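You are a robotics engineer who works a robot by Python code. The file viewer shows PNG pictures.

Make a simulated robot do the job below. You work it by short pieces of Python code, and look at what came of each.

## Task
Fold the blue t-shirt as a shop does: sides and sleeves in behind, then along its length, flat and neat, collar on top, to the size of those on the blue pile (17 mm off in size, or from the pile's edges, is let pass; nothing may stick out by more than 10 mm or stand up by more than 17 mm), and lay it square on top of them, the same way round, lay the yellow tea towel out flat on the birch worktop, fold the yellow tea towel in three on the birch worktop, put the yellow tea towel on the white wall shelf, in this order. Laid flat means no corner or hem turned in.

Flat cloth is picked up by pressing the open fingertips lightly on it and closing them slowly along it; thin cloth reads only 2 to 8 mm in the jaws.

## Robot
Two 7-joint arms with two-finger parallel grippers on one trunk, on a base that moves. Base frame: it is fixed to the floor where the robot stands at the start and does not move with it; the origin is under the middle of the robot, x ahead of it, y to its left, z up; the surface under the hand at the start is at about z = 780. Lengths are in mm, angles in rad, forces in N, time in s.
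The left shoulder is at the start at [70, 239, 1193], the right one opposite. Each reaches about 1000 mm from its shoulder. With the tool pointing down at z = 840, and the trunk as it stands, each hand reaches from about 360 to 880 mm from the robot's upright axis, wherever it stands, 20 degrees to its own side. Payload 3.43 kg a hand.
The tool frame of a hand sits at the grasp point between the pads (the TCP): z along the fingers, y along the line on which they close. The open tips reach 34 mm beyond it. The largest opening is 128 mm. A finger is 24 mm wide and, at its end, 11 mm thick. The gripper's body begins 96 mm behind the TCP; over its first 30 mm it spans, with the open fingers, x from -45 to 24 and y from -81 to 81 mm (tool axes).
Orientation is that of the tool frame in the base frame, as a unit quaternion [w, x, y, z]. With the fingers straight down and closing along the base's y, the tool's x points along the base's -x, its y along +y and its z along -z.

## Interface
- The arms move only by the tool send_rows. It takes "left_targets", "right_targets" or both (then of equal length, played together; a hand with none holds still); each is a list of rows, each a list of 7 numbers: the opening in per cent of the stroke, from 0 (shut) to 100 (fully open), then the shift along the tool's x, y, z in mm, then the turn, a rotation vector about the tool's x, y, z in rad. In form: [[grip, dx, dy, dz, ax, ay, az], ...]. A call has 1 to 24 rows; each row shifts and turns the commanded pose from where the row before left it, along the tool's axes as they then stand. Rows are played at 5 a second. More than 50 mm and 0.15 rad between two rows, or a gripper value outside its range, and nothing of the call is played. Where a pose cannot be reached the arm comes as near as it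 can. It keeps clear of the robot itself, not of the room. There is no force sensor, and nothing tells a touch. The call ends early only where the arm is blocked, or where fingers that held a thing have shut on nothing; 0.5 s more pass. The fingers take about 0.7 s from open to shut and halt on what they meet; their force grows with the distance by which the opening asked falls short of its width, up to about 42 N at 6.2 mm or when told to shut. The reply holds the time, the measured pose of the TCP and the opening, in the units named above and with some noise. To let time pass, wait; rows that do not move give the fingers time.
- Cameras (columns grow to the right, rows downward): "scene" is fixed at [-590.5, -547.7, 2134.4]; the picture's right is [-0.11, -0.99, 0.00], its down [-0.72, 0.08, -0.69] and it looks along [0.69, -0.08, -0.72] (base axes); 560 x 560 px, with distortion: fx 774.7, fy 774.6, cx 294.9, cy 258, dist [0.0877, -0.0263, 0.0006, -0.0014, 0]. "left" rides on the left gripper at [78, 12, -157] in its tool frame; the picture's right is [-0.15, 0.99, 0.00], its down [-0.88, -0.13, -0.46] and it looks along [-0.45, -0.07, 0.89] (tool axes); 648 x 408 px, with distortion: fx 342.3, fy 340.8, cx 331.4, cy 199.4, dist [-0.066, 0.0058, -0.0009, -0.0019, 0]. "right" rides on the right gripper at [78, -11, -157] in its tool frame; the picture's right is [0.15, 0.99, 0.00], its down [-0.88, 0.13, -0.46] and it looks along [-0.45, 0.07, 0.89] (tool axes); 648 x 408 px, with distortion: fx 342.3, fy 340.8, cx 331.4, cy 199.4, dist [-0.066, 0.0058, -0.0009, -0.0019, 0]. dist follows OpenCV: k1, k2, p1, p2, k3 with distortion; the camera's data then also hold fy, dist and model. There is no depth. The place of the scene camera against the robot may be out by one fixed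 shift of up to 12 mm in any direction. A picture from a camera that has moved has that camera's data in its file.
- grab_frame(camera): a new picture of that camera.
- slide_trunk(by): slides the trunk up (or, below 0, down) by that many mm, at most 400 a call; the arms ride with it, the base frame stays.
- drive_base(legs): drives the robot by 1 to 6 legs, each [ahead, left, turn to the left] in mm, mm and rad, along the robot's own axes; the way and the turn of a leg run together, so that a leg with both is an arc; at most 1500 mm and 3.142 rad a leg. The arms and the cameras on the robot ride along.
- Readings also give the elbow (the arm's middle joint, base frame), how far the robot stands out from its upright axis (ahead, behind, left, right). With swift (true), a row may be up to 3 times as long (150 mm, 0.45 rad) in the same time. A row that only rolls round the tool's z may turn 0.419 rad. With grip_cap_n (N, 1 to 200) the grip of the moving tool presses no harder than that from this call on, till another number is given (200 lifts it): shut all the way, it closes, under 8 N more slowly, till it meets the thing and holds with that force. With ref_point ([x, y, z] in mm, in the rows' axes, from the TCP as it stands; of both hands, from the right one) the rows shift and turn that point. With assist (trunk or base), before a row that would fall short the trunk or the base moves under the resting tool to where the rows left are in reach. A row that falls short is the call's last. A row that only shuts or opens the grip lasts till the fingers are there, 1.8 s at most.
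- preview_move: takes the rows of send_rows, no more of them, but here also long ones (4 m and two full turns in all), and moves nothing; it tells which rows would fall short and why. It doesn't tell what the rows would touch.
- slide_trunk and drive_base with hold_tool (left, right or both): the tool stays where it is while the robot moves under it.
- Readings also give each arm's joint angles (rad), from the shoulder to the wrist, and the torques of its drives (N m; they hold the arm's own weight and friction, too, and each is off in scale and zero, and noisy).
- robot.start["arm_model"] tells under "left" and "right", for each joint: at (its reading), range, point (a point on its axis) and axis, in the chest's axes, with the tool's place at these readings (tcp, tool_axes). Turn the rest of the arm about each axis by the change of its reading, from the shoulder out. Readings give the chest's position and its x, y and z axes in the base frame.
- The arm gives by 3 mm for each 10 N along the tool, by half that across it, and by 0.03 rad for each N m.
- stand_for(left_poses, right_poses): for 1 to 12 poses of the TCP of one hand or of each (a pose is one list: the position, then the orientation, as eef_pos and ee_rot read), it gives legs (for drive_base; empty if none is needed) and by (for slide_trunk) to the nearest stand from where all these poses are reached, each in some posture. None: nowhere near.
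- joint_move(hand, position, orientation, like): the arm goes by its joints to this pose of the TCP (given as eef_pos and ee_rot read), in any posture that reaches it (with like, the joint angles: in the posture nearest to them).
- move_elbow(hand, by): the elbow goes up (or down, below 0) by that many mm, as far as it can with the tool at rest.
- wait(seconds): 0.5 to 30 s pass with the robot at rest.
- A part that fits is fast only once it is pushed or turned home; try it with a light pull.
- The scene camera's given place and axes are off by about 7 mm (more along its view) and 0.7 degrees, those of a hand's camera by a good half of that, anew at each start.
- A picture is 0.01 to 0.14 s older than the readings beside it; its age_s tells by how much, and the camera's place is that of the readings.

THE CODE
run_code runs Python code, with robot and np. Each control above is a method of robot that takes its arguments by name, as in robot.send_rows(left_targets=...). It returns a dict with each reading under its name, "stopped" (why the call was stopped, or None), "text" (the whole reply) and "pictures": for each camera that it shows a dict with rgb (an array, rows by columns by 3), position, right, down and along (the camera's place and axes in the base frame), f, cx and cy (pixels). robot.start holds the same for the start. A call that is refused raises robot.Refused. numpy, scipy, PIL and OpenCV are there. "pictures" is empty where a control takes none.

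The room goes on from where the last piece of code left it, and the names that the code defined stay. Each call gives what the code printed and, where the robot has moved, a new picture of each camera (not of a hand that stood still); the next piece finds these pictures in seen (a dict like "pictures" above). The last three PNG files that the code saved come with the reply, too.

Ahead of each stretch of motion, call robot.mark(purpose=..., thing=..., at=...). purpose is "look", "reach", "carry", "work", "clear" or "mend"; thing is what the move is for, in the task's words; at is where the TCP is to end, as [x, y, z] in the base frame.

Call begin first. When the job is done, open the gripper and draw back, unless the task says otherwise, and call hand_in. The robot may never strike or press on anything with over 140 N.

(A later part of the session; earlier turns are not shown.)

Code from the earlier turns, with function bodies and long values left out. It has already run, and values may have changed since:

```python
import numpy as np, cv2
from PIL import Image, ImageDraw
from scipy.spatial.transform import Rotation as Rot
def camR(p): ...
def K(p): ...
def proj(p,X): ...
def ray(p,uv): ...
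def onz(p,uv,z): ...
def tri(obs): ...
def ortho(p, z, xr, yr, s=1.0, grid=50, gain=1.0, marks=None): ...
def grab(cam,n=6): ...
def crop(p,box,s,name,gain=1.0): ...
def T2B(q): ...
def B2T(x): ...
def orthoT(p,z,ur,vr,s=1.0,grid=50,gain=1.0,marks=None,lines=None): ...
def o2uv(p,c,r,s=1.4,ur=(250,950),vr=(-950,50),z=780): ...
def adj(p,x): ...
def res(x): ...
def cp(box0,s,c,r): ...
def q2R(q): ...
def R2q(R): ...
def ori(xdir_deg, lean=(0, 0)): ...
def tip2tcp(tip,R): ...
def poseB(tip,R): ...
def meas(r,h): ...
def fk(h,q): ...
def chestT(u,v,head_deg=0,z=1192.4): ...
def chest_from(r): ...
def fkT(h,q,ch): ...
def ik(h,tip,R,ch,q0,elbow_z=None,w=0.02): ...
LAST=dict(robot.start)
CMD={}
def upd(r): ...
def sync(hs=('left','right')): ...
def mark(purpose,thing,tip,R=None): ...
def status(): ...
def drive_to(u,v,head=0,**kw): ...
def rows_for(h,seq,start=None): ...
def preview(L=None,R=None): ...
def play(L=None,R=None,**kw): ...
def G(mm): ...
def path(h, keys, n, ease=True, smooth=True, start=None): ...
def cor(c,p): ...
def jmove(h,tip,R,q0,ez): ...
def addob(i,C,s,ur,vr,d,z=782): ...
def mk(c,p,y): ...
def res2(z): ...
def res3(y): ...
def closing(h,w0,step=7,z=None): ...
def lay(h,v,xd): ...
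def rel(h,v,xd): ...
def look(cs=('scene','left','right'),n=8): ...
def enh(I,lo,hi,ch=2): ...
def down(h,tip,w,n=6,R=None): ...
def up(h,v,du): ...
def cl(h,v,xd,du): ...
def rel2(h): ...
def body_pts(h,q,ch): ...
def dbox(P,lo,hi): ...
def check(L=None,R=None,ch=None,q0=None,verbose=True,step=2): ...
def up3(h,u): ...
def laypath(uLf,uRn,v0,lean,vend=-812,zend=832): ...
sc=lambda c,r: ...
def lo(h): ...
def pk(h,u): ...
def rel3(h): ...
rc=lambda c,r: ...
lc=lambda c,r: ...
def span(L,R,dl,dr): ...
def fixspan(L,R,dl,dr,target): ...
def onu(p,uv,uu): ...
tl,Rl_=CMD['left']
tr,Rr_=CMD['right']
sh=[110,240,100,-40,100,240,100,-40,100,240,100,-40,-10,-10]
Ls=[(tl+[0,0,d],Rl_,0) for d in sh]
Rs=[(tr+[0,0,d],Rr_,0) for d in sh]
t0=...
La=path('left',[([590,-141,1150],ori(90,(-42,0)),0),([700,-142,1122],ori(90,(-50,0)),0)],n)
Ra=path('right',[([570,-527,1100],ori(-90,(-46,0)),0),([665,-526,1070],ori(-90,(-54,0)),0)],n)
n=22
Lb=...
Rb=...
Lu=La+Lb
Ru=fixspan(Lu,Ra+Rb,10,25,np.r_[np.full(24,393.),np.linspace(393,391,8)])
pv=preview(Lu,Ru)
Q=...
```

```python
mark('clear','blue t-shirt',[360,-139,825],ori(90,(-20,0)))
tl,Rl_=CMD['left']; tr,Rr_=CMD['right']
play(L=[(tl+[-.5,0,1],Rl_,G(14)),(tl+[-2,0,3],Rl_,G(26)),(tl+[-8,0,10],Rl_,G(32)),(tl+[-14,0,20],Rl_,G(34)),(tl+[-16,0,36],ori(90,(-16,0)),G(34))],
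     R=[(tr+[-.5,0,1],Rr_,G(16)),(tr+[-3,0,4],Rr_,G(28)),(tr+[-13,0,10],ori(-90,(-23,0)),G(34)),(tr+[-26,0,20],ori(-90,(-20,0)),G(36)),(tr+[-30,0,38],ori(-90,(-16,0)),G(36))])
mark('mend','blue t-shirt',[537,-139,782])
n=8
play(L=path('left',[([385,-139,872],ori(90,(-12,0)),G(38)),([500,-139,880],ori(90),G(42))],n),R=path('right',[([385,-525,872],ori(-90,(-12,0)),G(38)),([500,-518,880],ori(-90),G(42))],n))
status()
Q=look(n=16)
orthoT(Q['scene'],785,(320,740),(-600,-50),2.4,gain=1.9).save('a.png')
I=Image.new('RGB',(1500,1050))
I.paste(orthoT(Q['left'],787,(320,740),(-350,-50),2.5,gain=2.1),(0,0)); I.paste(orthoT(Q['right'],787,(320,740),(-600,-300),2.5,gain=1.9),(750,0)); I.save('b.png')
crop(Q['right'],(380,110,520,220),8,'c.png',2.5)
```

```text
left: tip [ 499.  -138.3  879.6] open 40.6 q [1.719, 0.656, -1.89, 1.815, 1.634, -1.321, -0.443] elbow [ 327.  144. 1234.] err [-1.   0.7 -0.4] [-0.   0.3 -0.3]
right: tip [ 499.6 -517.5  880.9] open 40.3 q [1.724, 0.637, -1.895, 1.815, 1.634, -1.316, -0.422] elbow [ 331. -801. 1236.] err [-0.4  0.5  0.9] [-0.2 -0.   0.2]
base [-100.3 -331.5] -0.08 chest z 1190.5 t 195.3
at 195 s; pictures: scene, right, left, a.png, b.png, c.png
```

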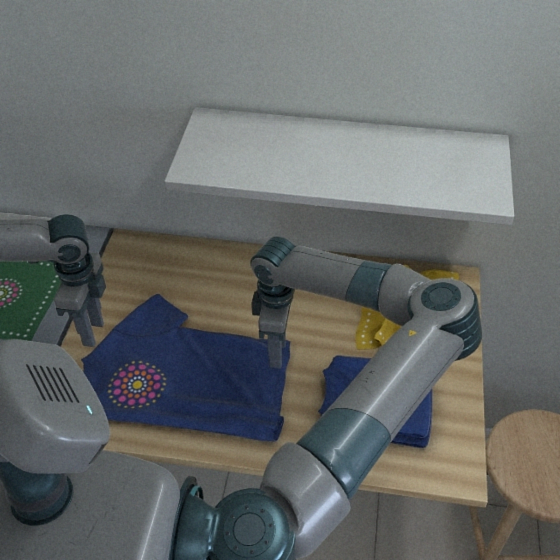

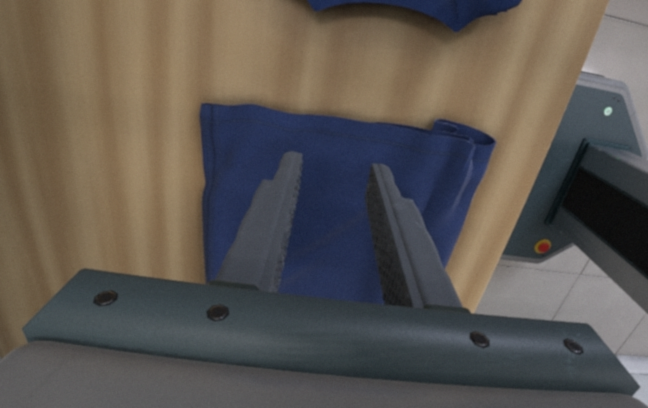

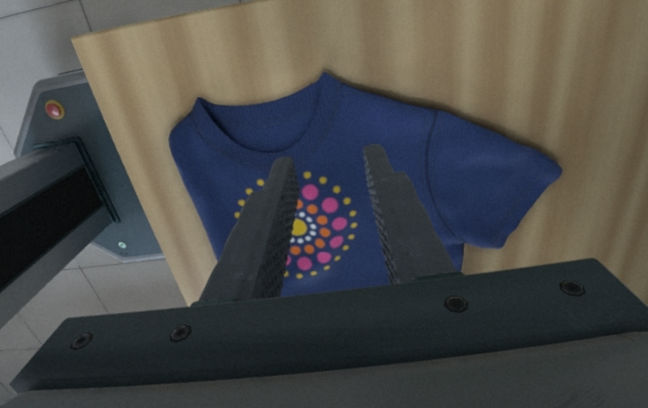

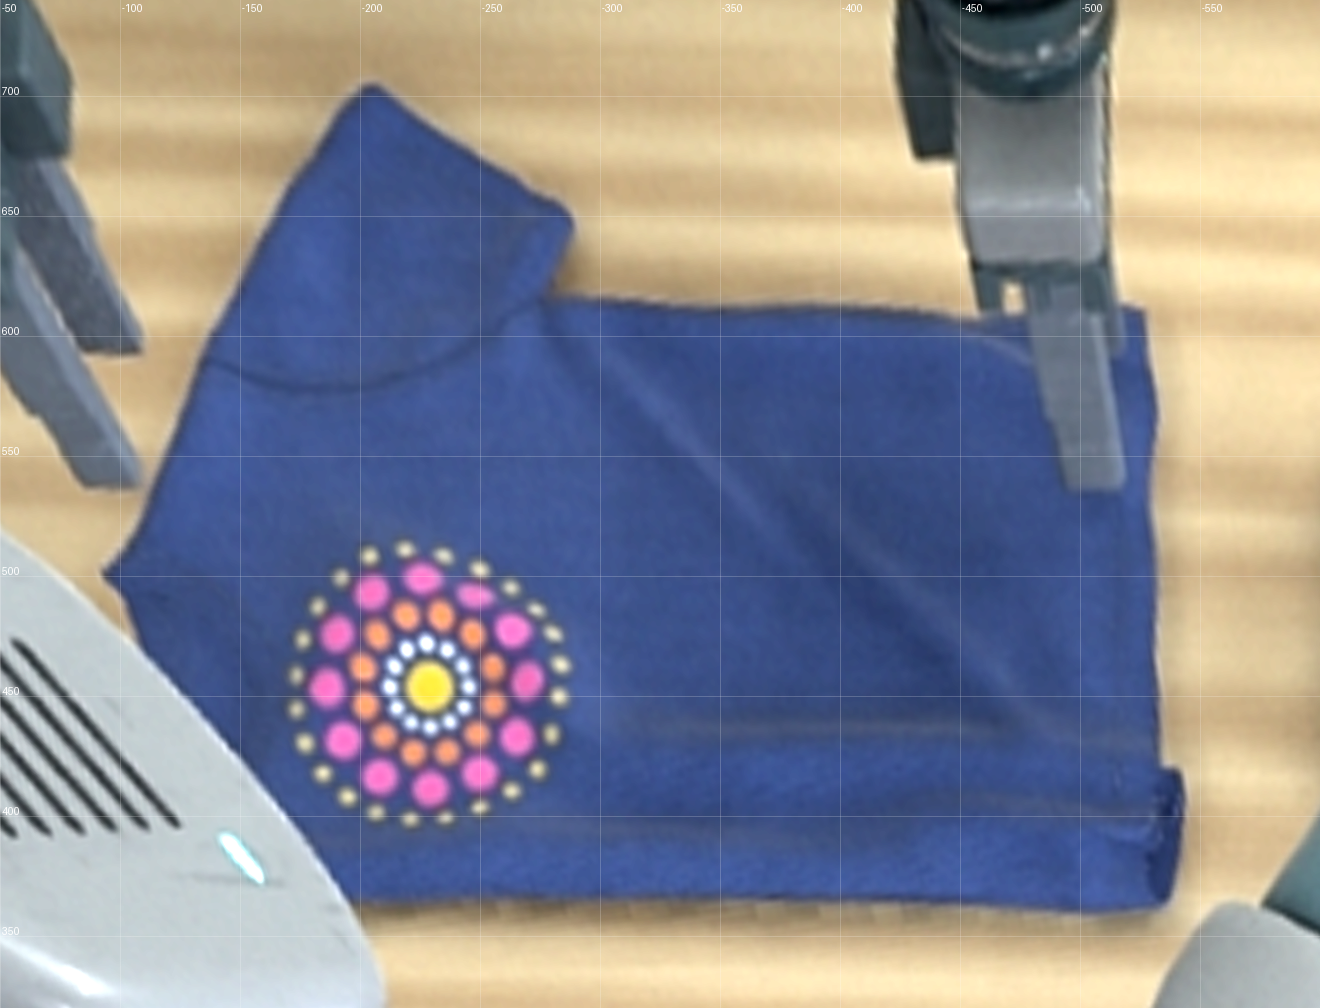

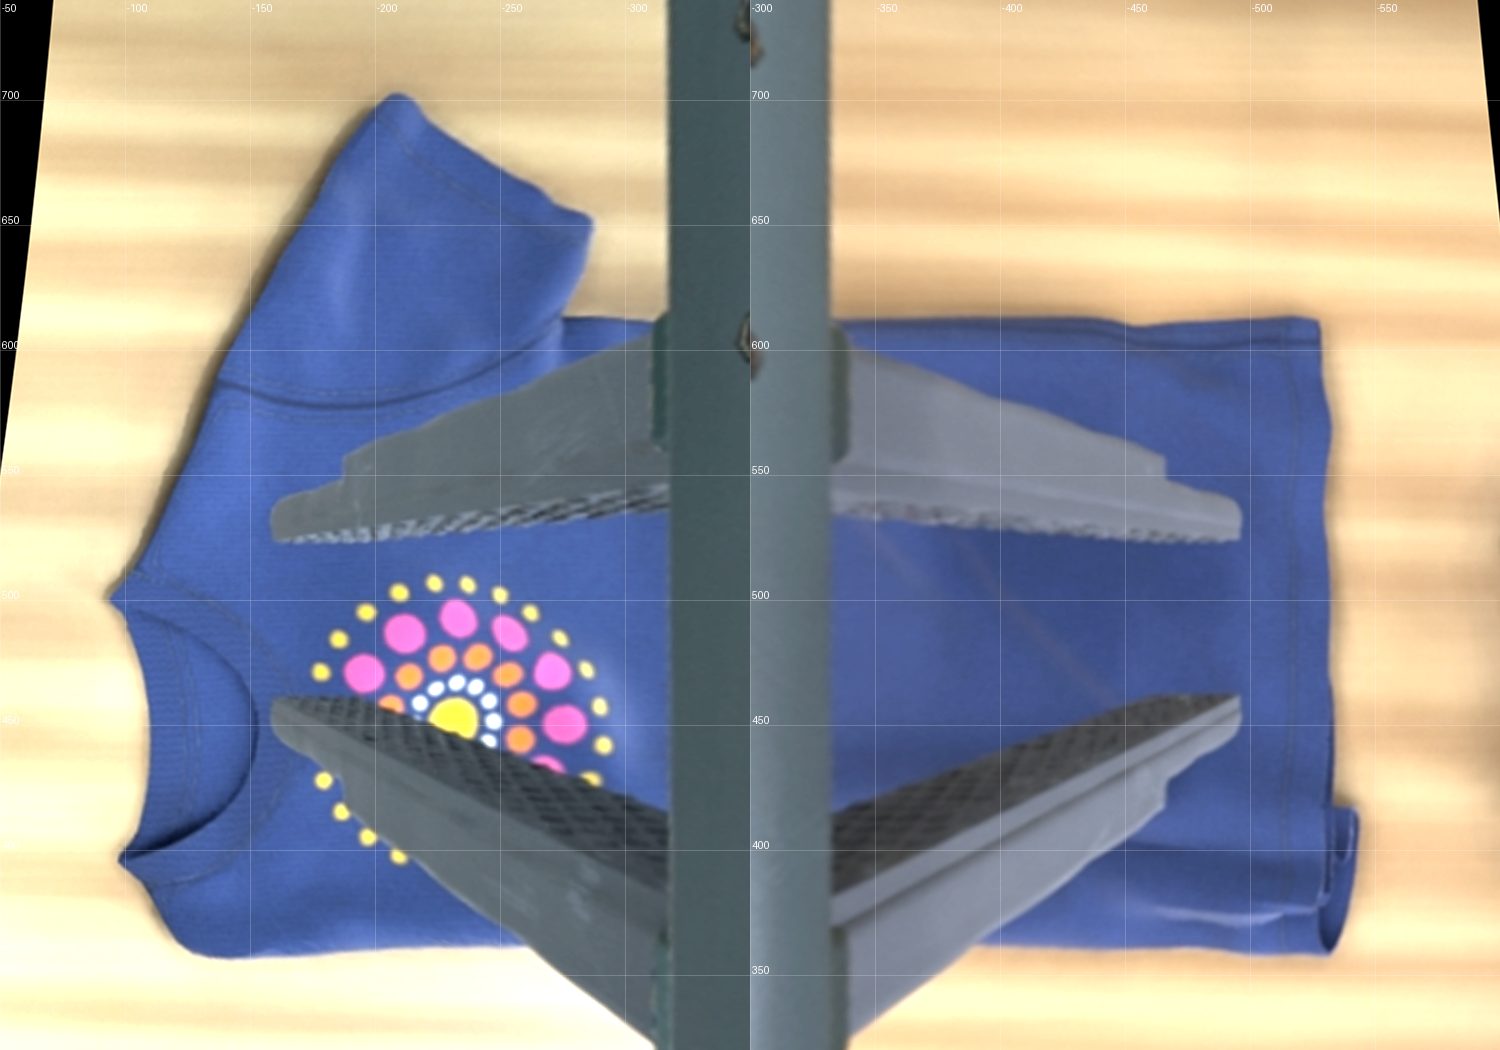

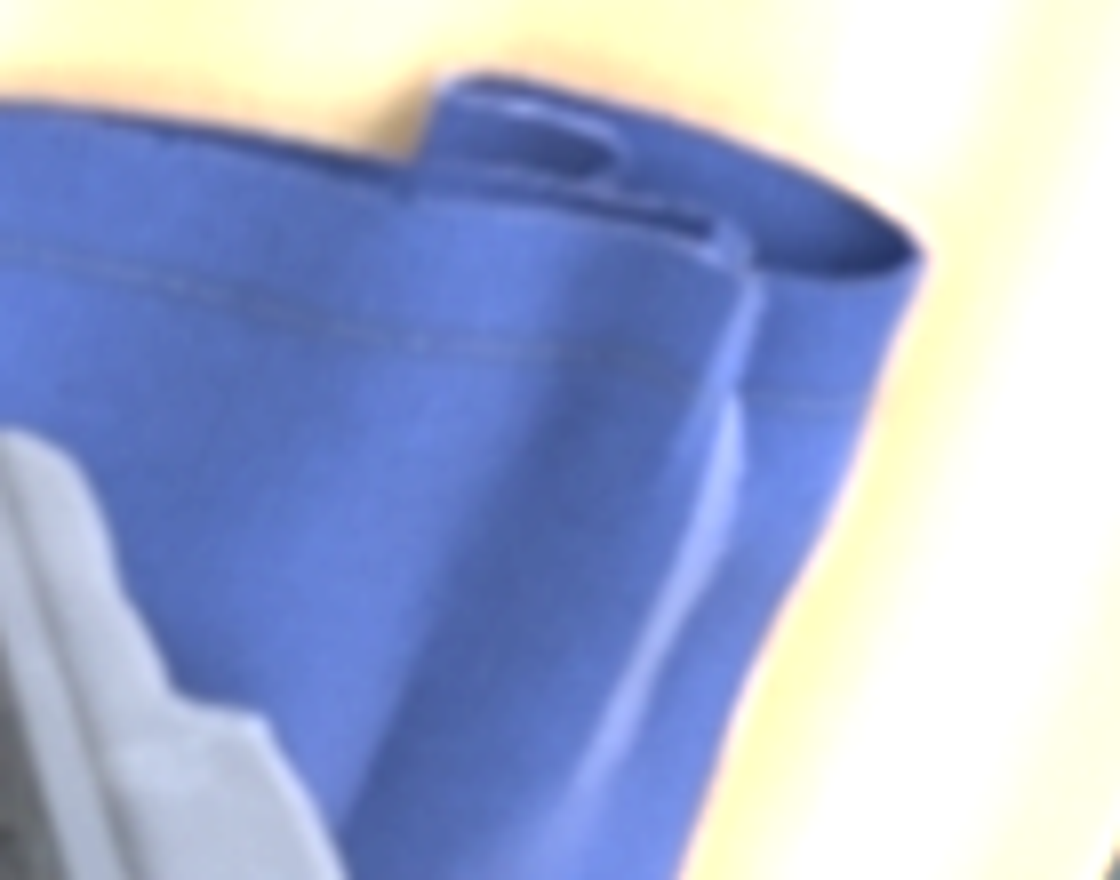

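```python
uL,uR=534.5,537; vL,vR=-138,-515.5
mark('work','blue t-shirt',[uL,vL,782])
play(L=down('left',[uL,vL,779.8],38,5),R=down('right',[uR,vR,780.3],38,5)); status()
play(L=closing('left',38,9),R=closing('right',38,9)); status()
assert min(LAST['left_opening'],LAST['right_opening'])>2
mark('work','blue t-shirt',[350,vL,938],ori(90,(20,0)))
n=18
def up(h,v,du,xd,dv): return path(h,[([530+du,v+dv*.3,815],None,0),([513+du,v+dv*.6,865],None,0),([476+du,v+dv,918],ori(xd,(3,0)),0),([428+du,v+dv,949],ori(xd,(8,0)),0),([372+du,v+dv,956],ori(xd,(14,0)),0),([351+du,v+dv,946],ori(xd,(20,0)),0)],n)
L_,R_=up('left',vL,0,90,1),up('right',vR,1,-90,-6); check(L_,R_); print(preview(L_,R_))
play(L=L_,R=R_); status()
Q=look(n=12)
crop(Q['right'],(150,60,400,300),4,'a.png',2.3)
crop(Q['left'],(280,40,600,300),4,'b.png',2.7)
```

```text
left: tip [ 533.5 -137.6  782.3] open 37.6 q [1.559, 0.583, -1.937, 1.625, 1.538, -1.199, -0.524] elbow [ 345.  118. 1178.] err [-1.   0.4  2.5] [-0.   0.2 -0.1]
right: tip [ 537.5 -515.2  783.3] open 37.1 q [1.564, 0.557, -1.943, 1.611, 1.541, -1.192, -0.51] elbow [ 350. -772. 1180.] err [0.5 0.3 3. ] [ 0.  -0.2 -0. ]
base [-100.3 -331.5] -0.08 chest z 1194.3 t 196.9
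left: tip [ 533.5 -137.7  782.2] open 3.0 q [1.559, 0.581, -1.936, 1.623, 1.536, -1.201, -0.524] elbow [ 346.  117. 1178.] err [-1.   0.3  2.4] [ 0.2  0.1 -0.3]
right: tip [ 537.8 -515.   783.2] open 2.7 q [1.562, 0.555, -1.941, 1.609, 1.539, -1.192, -0.511] elbow [ 350. -772. 1180.] err [0.8 0.5 2.9] [ 0.  -0.3  0.1]
base [-100.3 -331.5] -0.08 chest z 1194.1 t 203.5
{'arms': 274, 'shelfL': 147, 'shelfR': 90, 'wall': 280, 'err': 0} {'left': [1.79, 0.72, -1.85, 2.0, 2.0, -1.5, -0.36], 'right': [1.79, 0.71, -1.86, 2.0, 2.0, -1.49, -0.36]}
every row is in reach
left: tip [ 350.5 -136.7  946.1] open 3.0 q [1.801, 0.728, -1.852, 2.019, 2.0, -1.499, -0.356] elbow [ 305.  168. 1262.] err [-0.5  0.3  0.1] [ 0.   0.  -0.1]
right: tip [ 351.9 -521.   946.4] open 2.6 q [1.808, 0.707, -1.861, 2.012, 2.007, -1.489, -0.349] elbow [ 309. -827. 1265.] err [-0.1  0.5  0.4] [-0.2 -0.1  0.1]
base [-100.3 -331.5] -0.08 chest z 1192.3 t 207.7
at 208 s; pictures: scene, right, left, a.png, b.png
```

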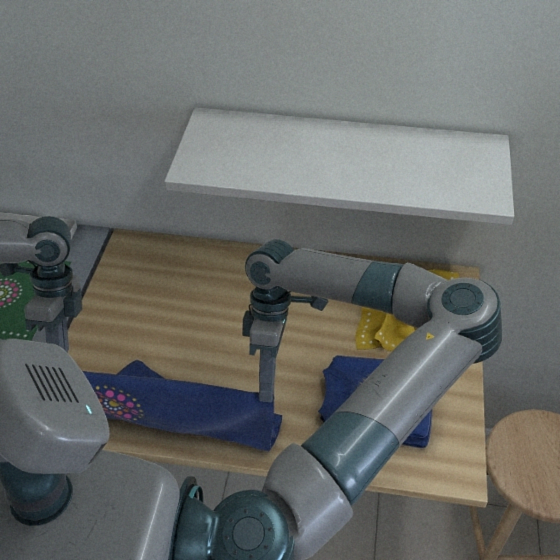

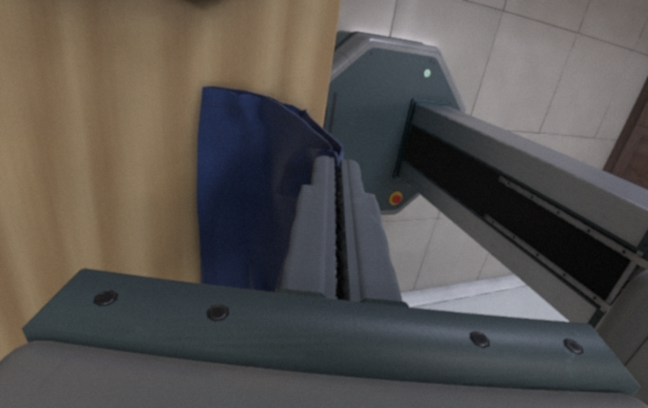

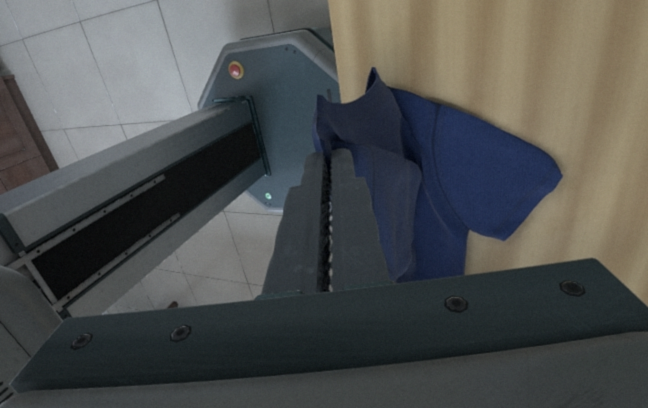

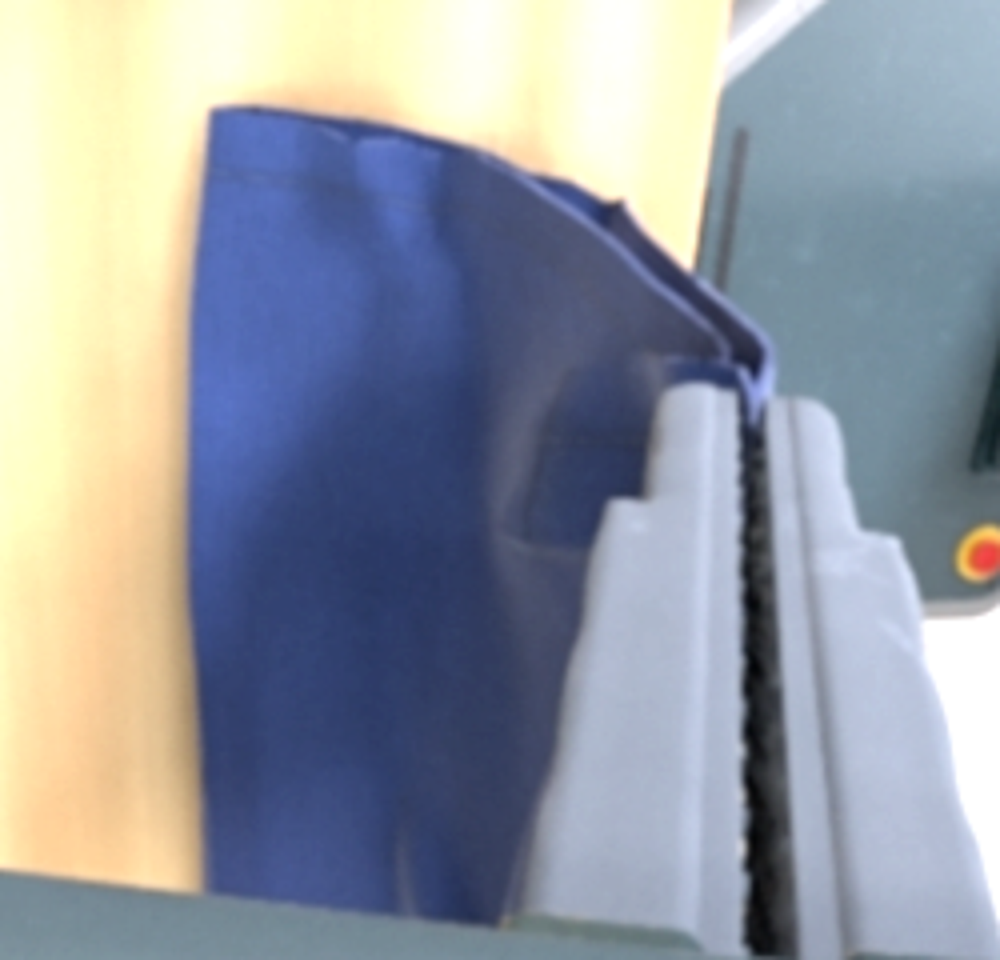

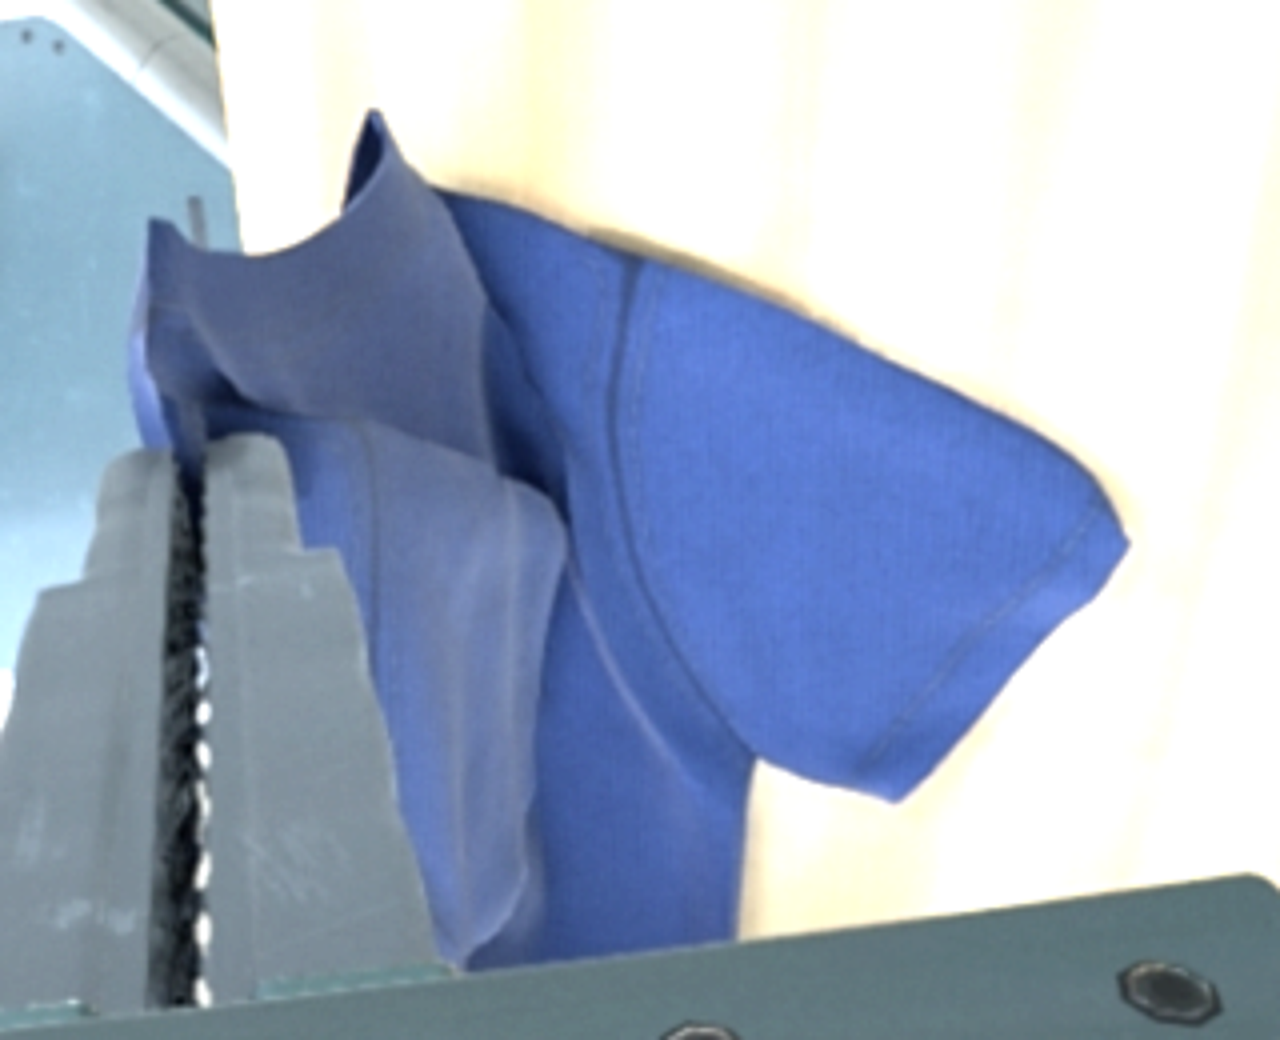

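```python
for n_,(c,r) in dict(nearTip=(1130,545),nearCuff=(898,802),nearPit=(755,757),flapedge=(738,935)).items(): print(n_,B2T(onz(Q['left'],cp((280,40),4,c,r),785)).round())
for n_,(c,r) in dict(farTip=(560,510),farCuff=(525,890),farPit=(460,965)).items(): print(n_,[B2T(onz(Q['left'],cp((280,40),4,c,r),zz)).round() for zz in(790,805,820,850,885)])
for n_,(c,r) in dict(flapcorner=(212,110),flapedge=(190,450),flapedge2=(207,890)).items(): print(n_,B2T(onz(Q['right'],cp((150,60),4,c,r),784)).round())
orthoT(Q['scene'],785,(280,600),(-600,-50),2.2,gain=2.1).save('a.png')
```

```text
nearTip [ 514. -213.  785.]
nearCuff [ 469. -290.  785.]
nearPit [ 432. -278.  785.]
flapedge [ 430. -341.  785.]
farTip [array([ 382., -203.,  790.]), array([ 384., -196.,  805.]), array([ 386., -190.,  820.]), array([ 390., -177.,  850.]), array([ 395., -162.,  885.])]
farCuff [array([ 368., -328.,  790.]), array([ 371., -316.,  805.]), array([ 373., -303.,  820.]), array([ 379., -279.,  850.]), array([ 385., -251.,  885.])]
farPit [array([ 346., -361.,  790.]), array([ 350., -347.,  805.]), array([ 354., -333.,  820.]), array([ 361., -306.,  850.]), array([ 370., -274.,  885.])]
flapcorner [ 423. -538.  784.]
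flapedge [ 430. -453.  784.]
flapedge2 [ 430. -309.  784.]
at 208 s; pictures: a.png
```

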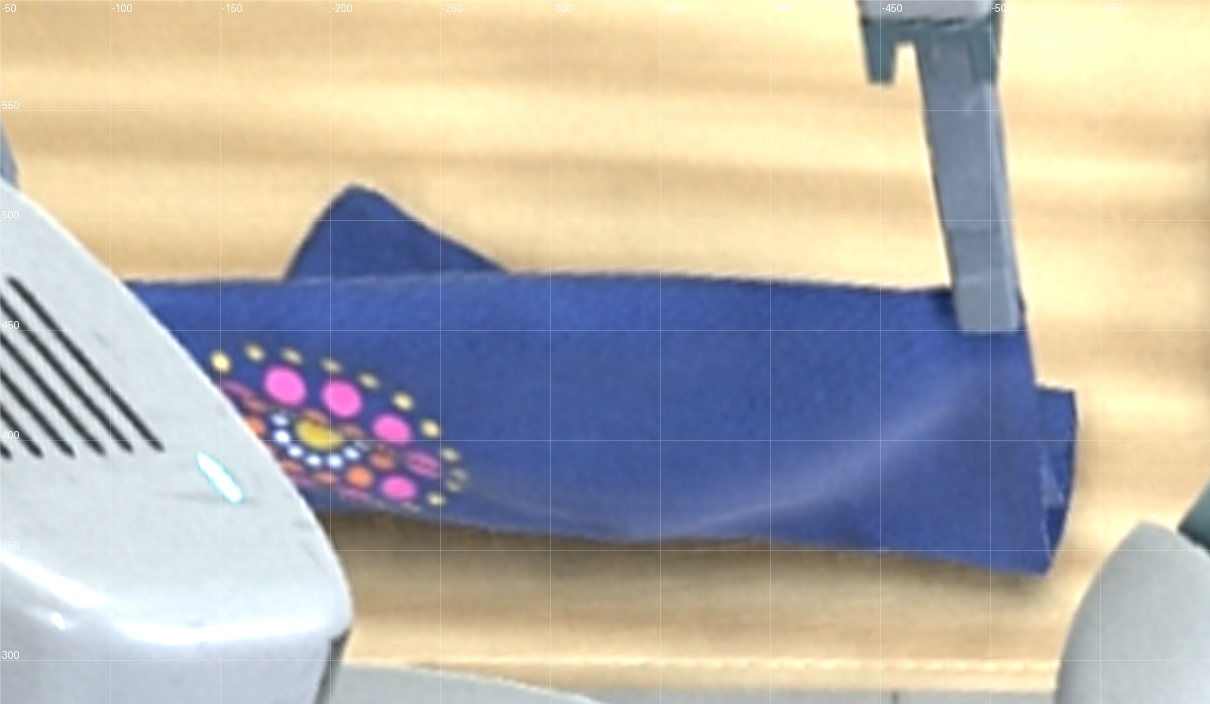

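```python
mark('work','blue t-shirt',[521,vL,796],ori(90,(32,0)))
n=17
def cl(h,v,xd,du): return path(h,[([352+du,v,929],None,0),([372+du,v,923],ori(xd,(23,0)),0),([404+du,v,919],ori(xd,(26,0)),0),([443+du,v,902],ori(xd,(28,0)),0),([482+du,v,863],ori(xd,(30,0)),0),([511+du,v,819],ori(xd,(32,0)),0),([521+du,v,796.5],None,0)],n)
L_,R_=cl('left',vL+1,90,0),cl('right',vR-6,-90,1.5); check(L_,R_); pv=preview(L_,R_); print(pv); assert pv.startswith('every')
play(L=L_,R=R_); status()
mark('clear','blue t-shirt',[540,vL,825],ori(90,(25,0)))
def rel2(h,xd):
    t,R=CMD[h]
    return [(t+[.5,0,1.5],R,G(14)),(t+[2,0,4],R,G(24)),(t+[9,0,10],ori(xd,(30,0)),G(30)),(t+[17,0,20],ori(xd,(26,0)),G(32)),(t+[19,0,36],ori(xd,(20,0)),G(34))]
L_,R_=rel2('left',90),rel2('right',-90)
n=8
L_+=path('left',[([530,vL-8,862],ori(85,(10,0)),G(50)),([505,vL-35,895],ori(65,(0,0)),G(70))],n,start=L_[-1]); R_+=path('right',[([528,vR,862],ori(-95,(10,0)),G(50)),([465,vR+20,895],ori(-115,(0,0)),G(70))],n,start=R_[-1])
check(L_,R_); play(L=L_,R=R_); status()
Q=look(n=16)
orthoT(Q['scene'],790,(300,620),(-600,-50),2.4,gain=1.9).save('a.png')
I=Image.new('RGB',(1500,800))
I.paste(orthoT(Q['left'],790,(300,620),(-350,-50),2.5,gain=2.1),(0,0)); I.paste(orthoT(Q['right'],790,(300,620),(-600,-300),2.5,gain=1.9),(750,0)); I.save('b.png')
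```

```text
{'arms': 280, 'shelfL': 101, 'shelfR': 12, 'wall': 189, 'err': 0} {'left': [1.47, 0.33, -1.9, 0.94, 2.02, -1.69, -1.01], 'right': [1.47, 0.31, -1.91, 0.92, 2.03, -1.69, -1.01]}
every row is in reach
left: tip [ 520.6 -136.7  796.5] open 3.0 q [1.473, 0.347, -1.894, 0.981, 2.009, -1.681, -0.979] elbow [ 382.   24. 1141.] err [-0.4  0.3  0. ] [ 0.1 -0.1 -0. ]
right: tip [ 523.1 -521.1  797.8] open 2.6 q [1.477, 0.328, -1.906, 0.96, 2.025, -1.681, -0.986] elbow [ 383. -680. 1142.] err [0.6 0.4 1.3] [-0.  -0.  -0.2]
base [-100.3 -331.5] -0.08 chest z 1191.1 t 212.1
{'arms': 217, 'shelfL': 98, 'shelfR': 13, 'wall': 188, 'err': 0} {'left': [1.71, 0.58, -1.85, 1.77, 1.65, -1.35, -0.84], 'right': [1.77, 0.62, -1.92, 1.92, 1.65, -1.3, 0.12]}
left: tip [ 504.7 -173.   894.8] open 71.0 q [1.74, 0.578, -1.881, 1.782, 1.667, -1.333, -0.836] elbow [ 343.  115. 1245.] err [-0.3 -0.  -0.2] [0.2 0.3 0. ]
right: tip [ 465.  -495.4  895.9] open 70.6 q [1.801, 0.613, -1.951, 1.93, 1.658, -1.276, 0.136] elbow [ 331. -794. 1264.] err [-0.   0.1  0.9] [-0.1 -0.1  0. ]
base [-100.3 -331.5] -0.08 chest z 1191.2 t 215.5
at 216 s; pictures: scene, right, left, a.png, b.png
```

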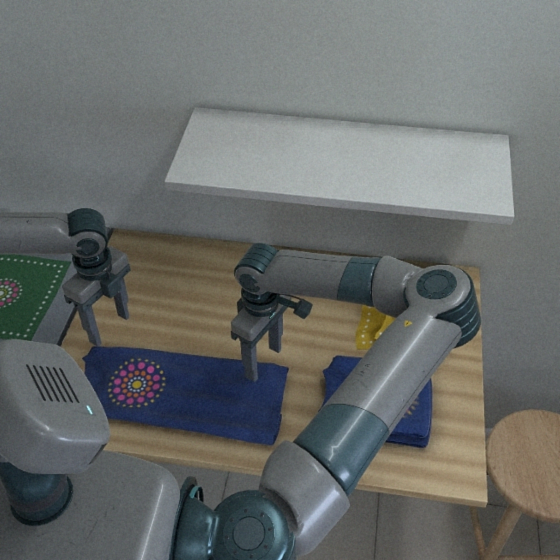

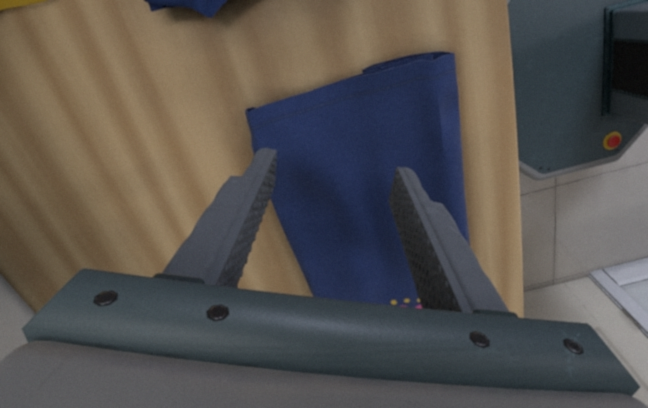

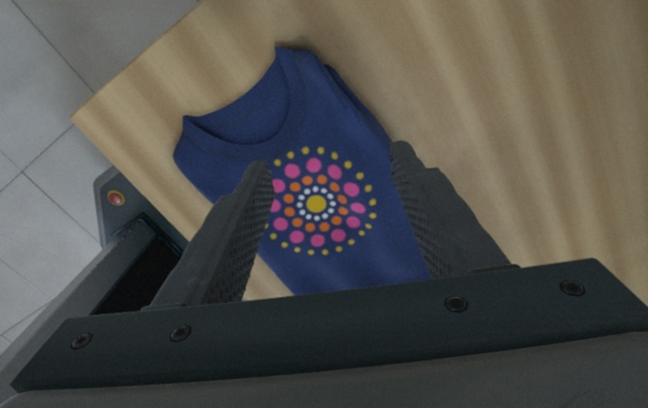

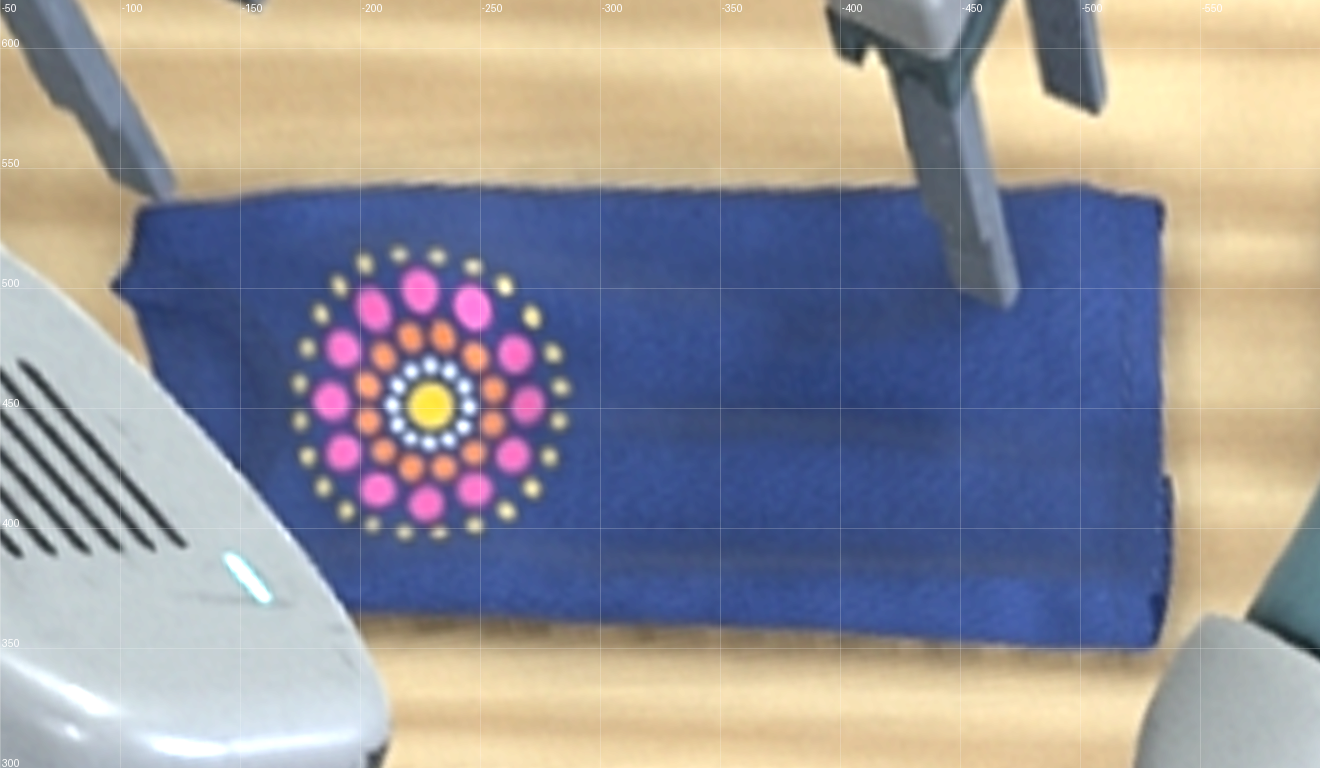

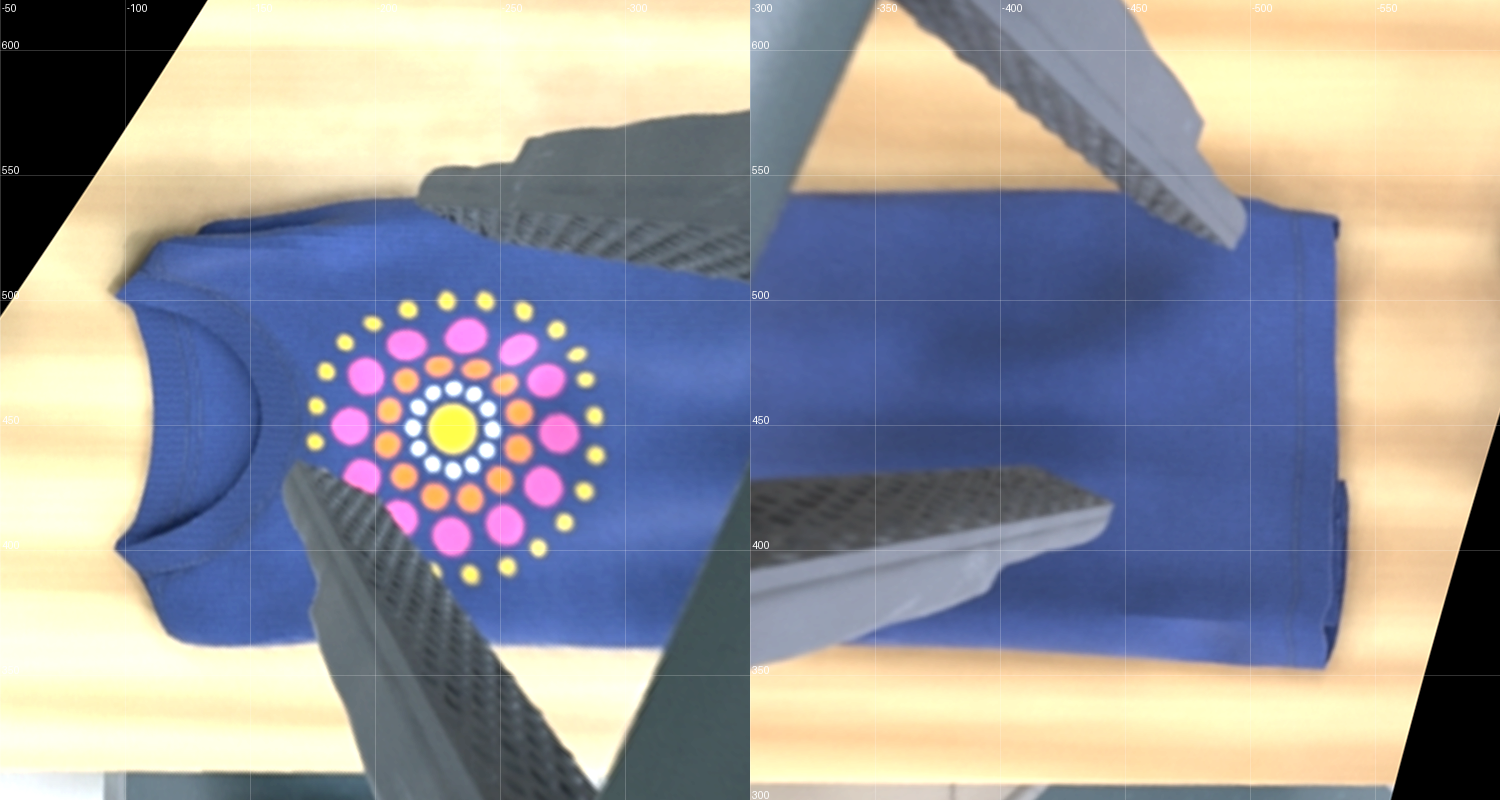

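```python
src7=r'''
def safe(L=None,R=None,arms=5,shelf=20,**kw):
    import io,contextlib,re
    b=io.StringIO()
    with contextlib.redirect_stdout(b): q=check(L,R,**kw)
    t=b.getvalue(); print(t.strip()); m=eval(t[:t.index('}')+1])
    assert m['arms']>=arms and min(m['shelfL'],m['shelfR'])>=shelf and m['wall']>15,'clearance'
    pv=preview(L,R); print(pv); assert pv.startswith('every'),'reach'
    return q
def RX(a): return Rot.from_rotvec([np.radians(a),0,0]).as_matrix()
'''
exec(src7); open('lib.py','a').write(src7)
vF=-325; W=104
for lf,ln in((5,-13),(7,-15)):
    RL=ori(0,(lf,0)); RR_=ori(180,(ln,0)); n=14
    L_=path('left',[([495,-290,865],ori(8,(lf,0)),G(W)),([481,vF,828],RL,G(W)),([481,vF,800],RL,G(W))],n)
    R_=path('right',[([415,-365,868],ori(-172,(ln,0)),G(W)),([419,vF,828],RR_,G(W)),([419,vF,800],RR_,G(W))],n)
    q=check(L_,R_); print(preview(L_,R_))
    L2=path('left',[([481,-150,975],RL,0)],8,start=L_[-1]);R2=path('right',[([419,-150,975],RR_,0)],8,start=R_[-1])
    q=check(L2,R2,q0=q); print(preview(L_+L2,R_+R2))
    L3=path('left',[([511,-783,832],RX(40)@RL,0)],8,start=([511,-545,975],RL,0));R3=path('right',[([449,-783,832],RX(40)@RR_,0)],8,start=([449,-545,975],RR_,0))
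    q=check(L3,R3,q0=q,ch=chestT(-70,-726))
```

```text
{'arms': 17, 'shelfL': 79, 'shelfR': 131, 'wall': 288, 'err': 0} {'left': [1.54, 0.24, -1.86, 1.56, 1.63, -1.3, -1.84], 'right': [1.57, 0.24, -1.94, 2.0, 1.18, -1.29, 1.86]}
every row is in reach
{'arms': 17, 'shelfL': 79, 'shelfR': 195, 'wall': 303, 'err': 0} {'left': [1.81, 0.64, -1.77, 1.78, 1.82, -1.52, -2.03], 'right': [1.78, -0.12, -1.66, 1.64, 1.55, -1.48, 1.77]}
every row is in reach
{'arms': 17, 'shelfL': 27, 'shelfR': 174, 'wall': 273, 'err': 0} {'left': [1.5, -0.4, -2.07, 0.79, 1.68, -1.87, -1.95], 'right': [1.32, 0.85, -1.75, 2.17, 1.07, -0.65, 1.53]}
{'arms': 27, 'shelfL': 78, 'shelfR': 131, 'wall': 282, 'err': 0} {'left': [1.53, 0.23, -1.85, 1.52, 1.66, -1.32, -1.87], 'right': [1.55, 0.24, -1.93, 2.02, 1.13, -1.33, 1.89]}
every row is in reach
{'arms': 27, 'shelfL': 75, 'shelfR': 197, 'wall': 296, 'err': 0} {'left': [1.79, 0.63, -1.76, 1.74, 1.85, -1.54, -2.05], 'right': [1.77, -0.13, -1.65, 1.67, 1.5, -1.5, 1.8]}
every row is in reach
{'arms': 27, 'shelfL': 20, 'shelfR': 176, 'wall': 266, 'err': 0} {'left': [1.46, -0.4, -1.99, 0.73, 1.61, -1.93, -1.98], 'right': [1.3, 0.86, -1.73, 2.19, 0.98, -0.67, 1.6]}
at 216 s; pictures: scene
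```

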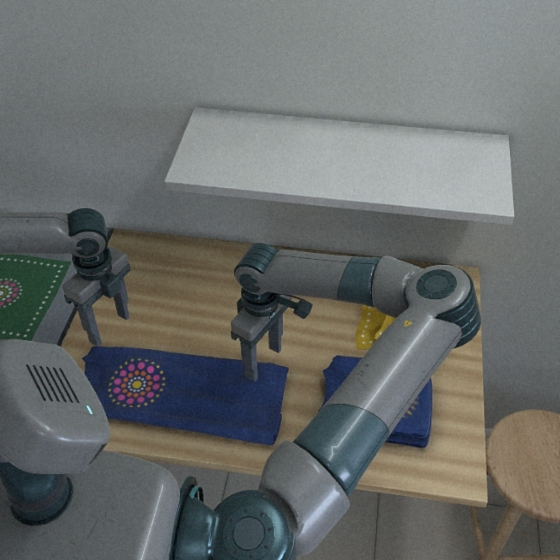

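```python
RL=ori(0,(6,0)); RR_=ori(180,(-15,0)); n=14
mark('reach','blue t-shirt',[481,vF,783],RL)
L_=path('left',[([500,-292,865],ori(6,(6,0)),G(W)),([482,vF,830],RL,G(W)),([481,vF,803],RL,G(W))],n)+[(np.array([481,vF,zz]),RL,G(W)) for zz in(794,787,783)]
R_=path('right',[([412,-365,868],ori(-174,(-15,0)),G(W)),([418,vF,830],RR_,G(W)),([419,vF,803],RR_,G(W))],n)+[(np.array([419,vF,zz]),RR_,G(W)) for zz in(795,789,785)]
safe(L_,R_,step=1); play(L=L_,R=R_); status()
```

```text
{'arms': 25, 'shelfL': 75, 'shelfR': 132, 'wall': 280, 'err': 0} {'left': [1.51, 0.23, -1.87, 1.52, 1.63, -1.29, -1.86], 'right': [1.54, 0.23, -1.96, 2.01, 1.1, -1.3, 1.9]}
every row is in reach
left: tip [ 480.2 -324.4  786.1] open 103.7 q [1.518, 0.23, -1.866, 1.534, 1.63, -1.302, -1.847] elbow [ 394.  -26. 1161.] err [-0.8  0.6  3.1] [0.8 0.2 0.2]
right: tip [ 419.2 -324.5  787.7] open 103.5 q [1.571, 0.213, -1.988, 2.016, 1.11, -1.281, 1.929] elbow [ 396. -633. 1179.] err [0.2 0.5 2.7] [ 0.  -0.3 -0. ]
base [-100.3 -331.5] -0.08 chest z 1191.8 t 219.5
at 219 s; pictures: scene, right, left
```

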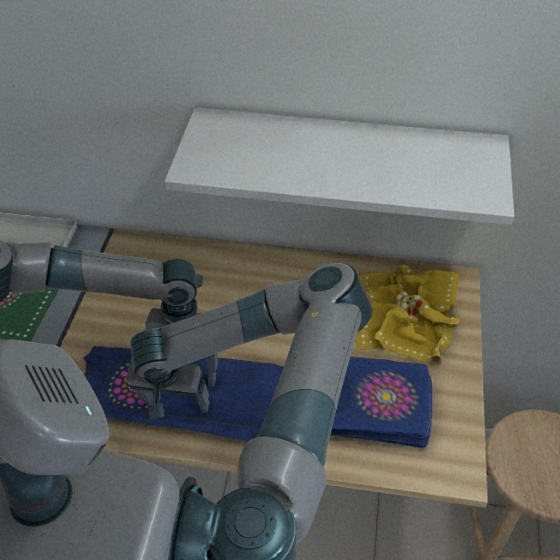

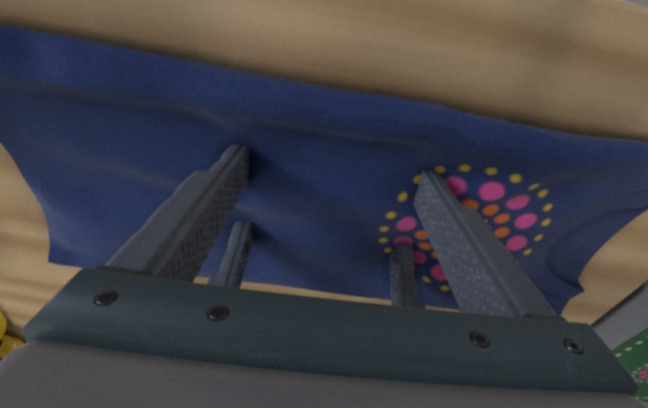

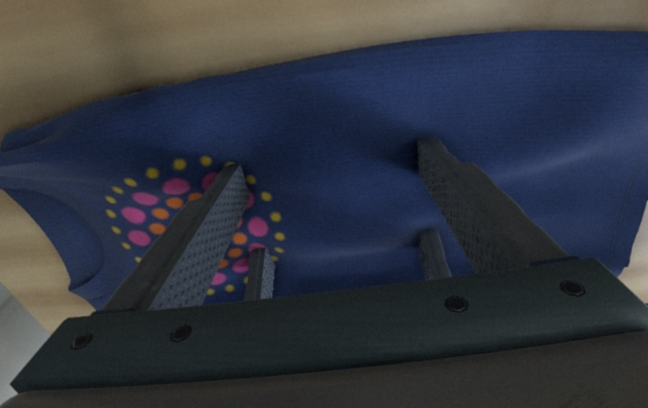

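```python
def closing2(h,w0,w1,step=7):
    t,R=CMD[h]; ws=list(np.arange(w0-step,max(w1,9)-.1,-step))+([0,0] if w1==0 else [])
    return [(t+[0,0,0.06*(1 if i%2==0 else 0)],R,G(w)) for i,w in enumerate(ws)]
play(L=closing2('left',104,55),R=closing2('right',104,55)); status()
Q=look(n=6); crop(Q['left'],(60,20,600,320),2.4,'b.png',2.4); crop(Q['right'],(60,20,600,320),2.4,'c.png',2.1); crop(Q['scene'],(70,330,300,460),5,'a.png',2.1)
```

```text
left: tip [ 480.7 -323.8  786.3] open 53.0 q [1.518, 0.232, -1.866, 1.539, 1.625, -1.3, -1.843] elbow [ 394.  -25. 1161.] err [-0.3  1.2  3.2] [ 0.8 -0.1  0.3]
right: tip [ 419.1 -324.3  787.7] open 55.0 q [1.567, 0.215, -1.984, 2.018, 1.107, -1.281, 1.93] elbow [ 396. -634. 1178.] err [0.1 0.7 2.6] [ 0.1 -0.3 -0.1]
base [-100.3 -331.5] -0.08 chest z 1191.6 t 223.3
at 223 s; pictures: scene, right, left, b.png, c.png, a.png
```

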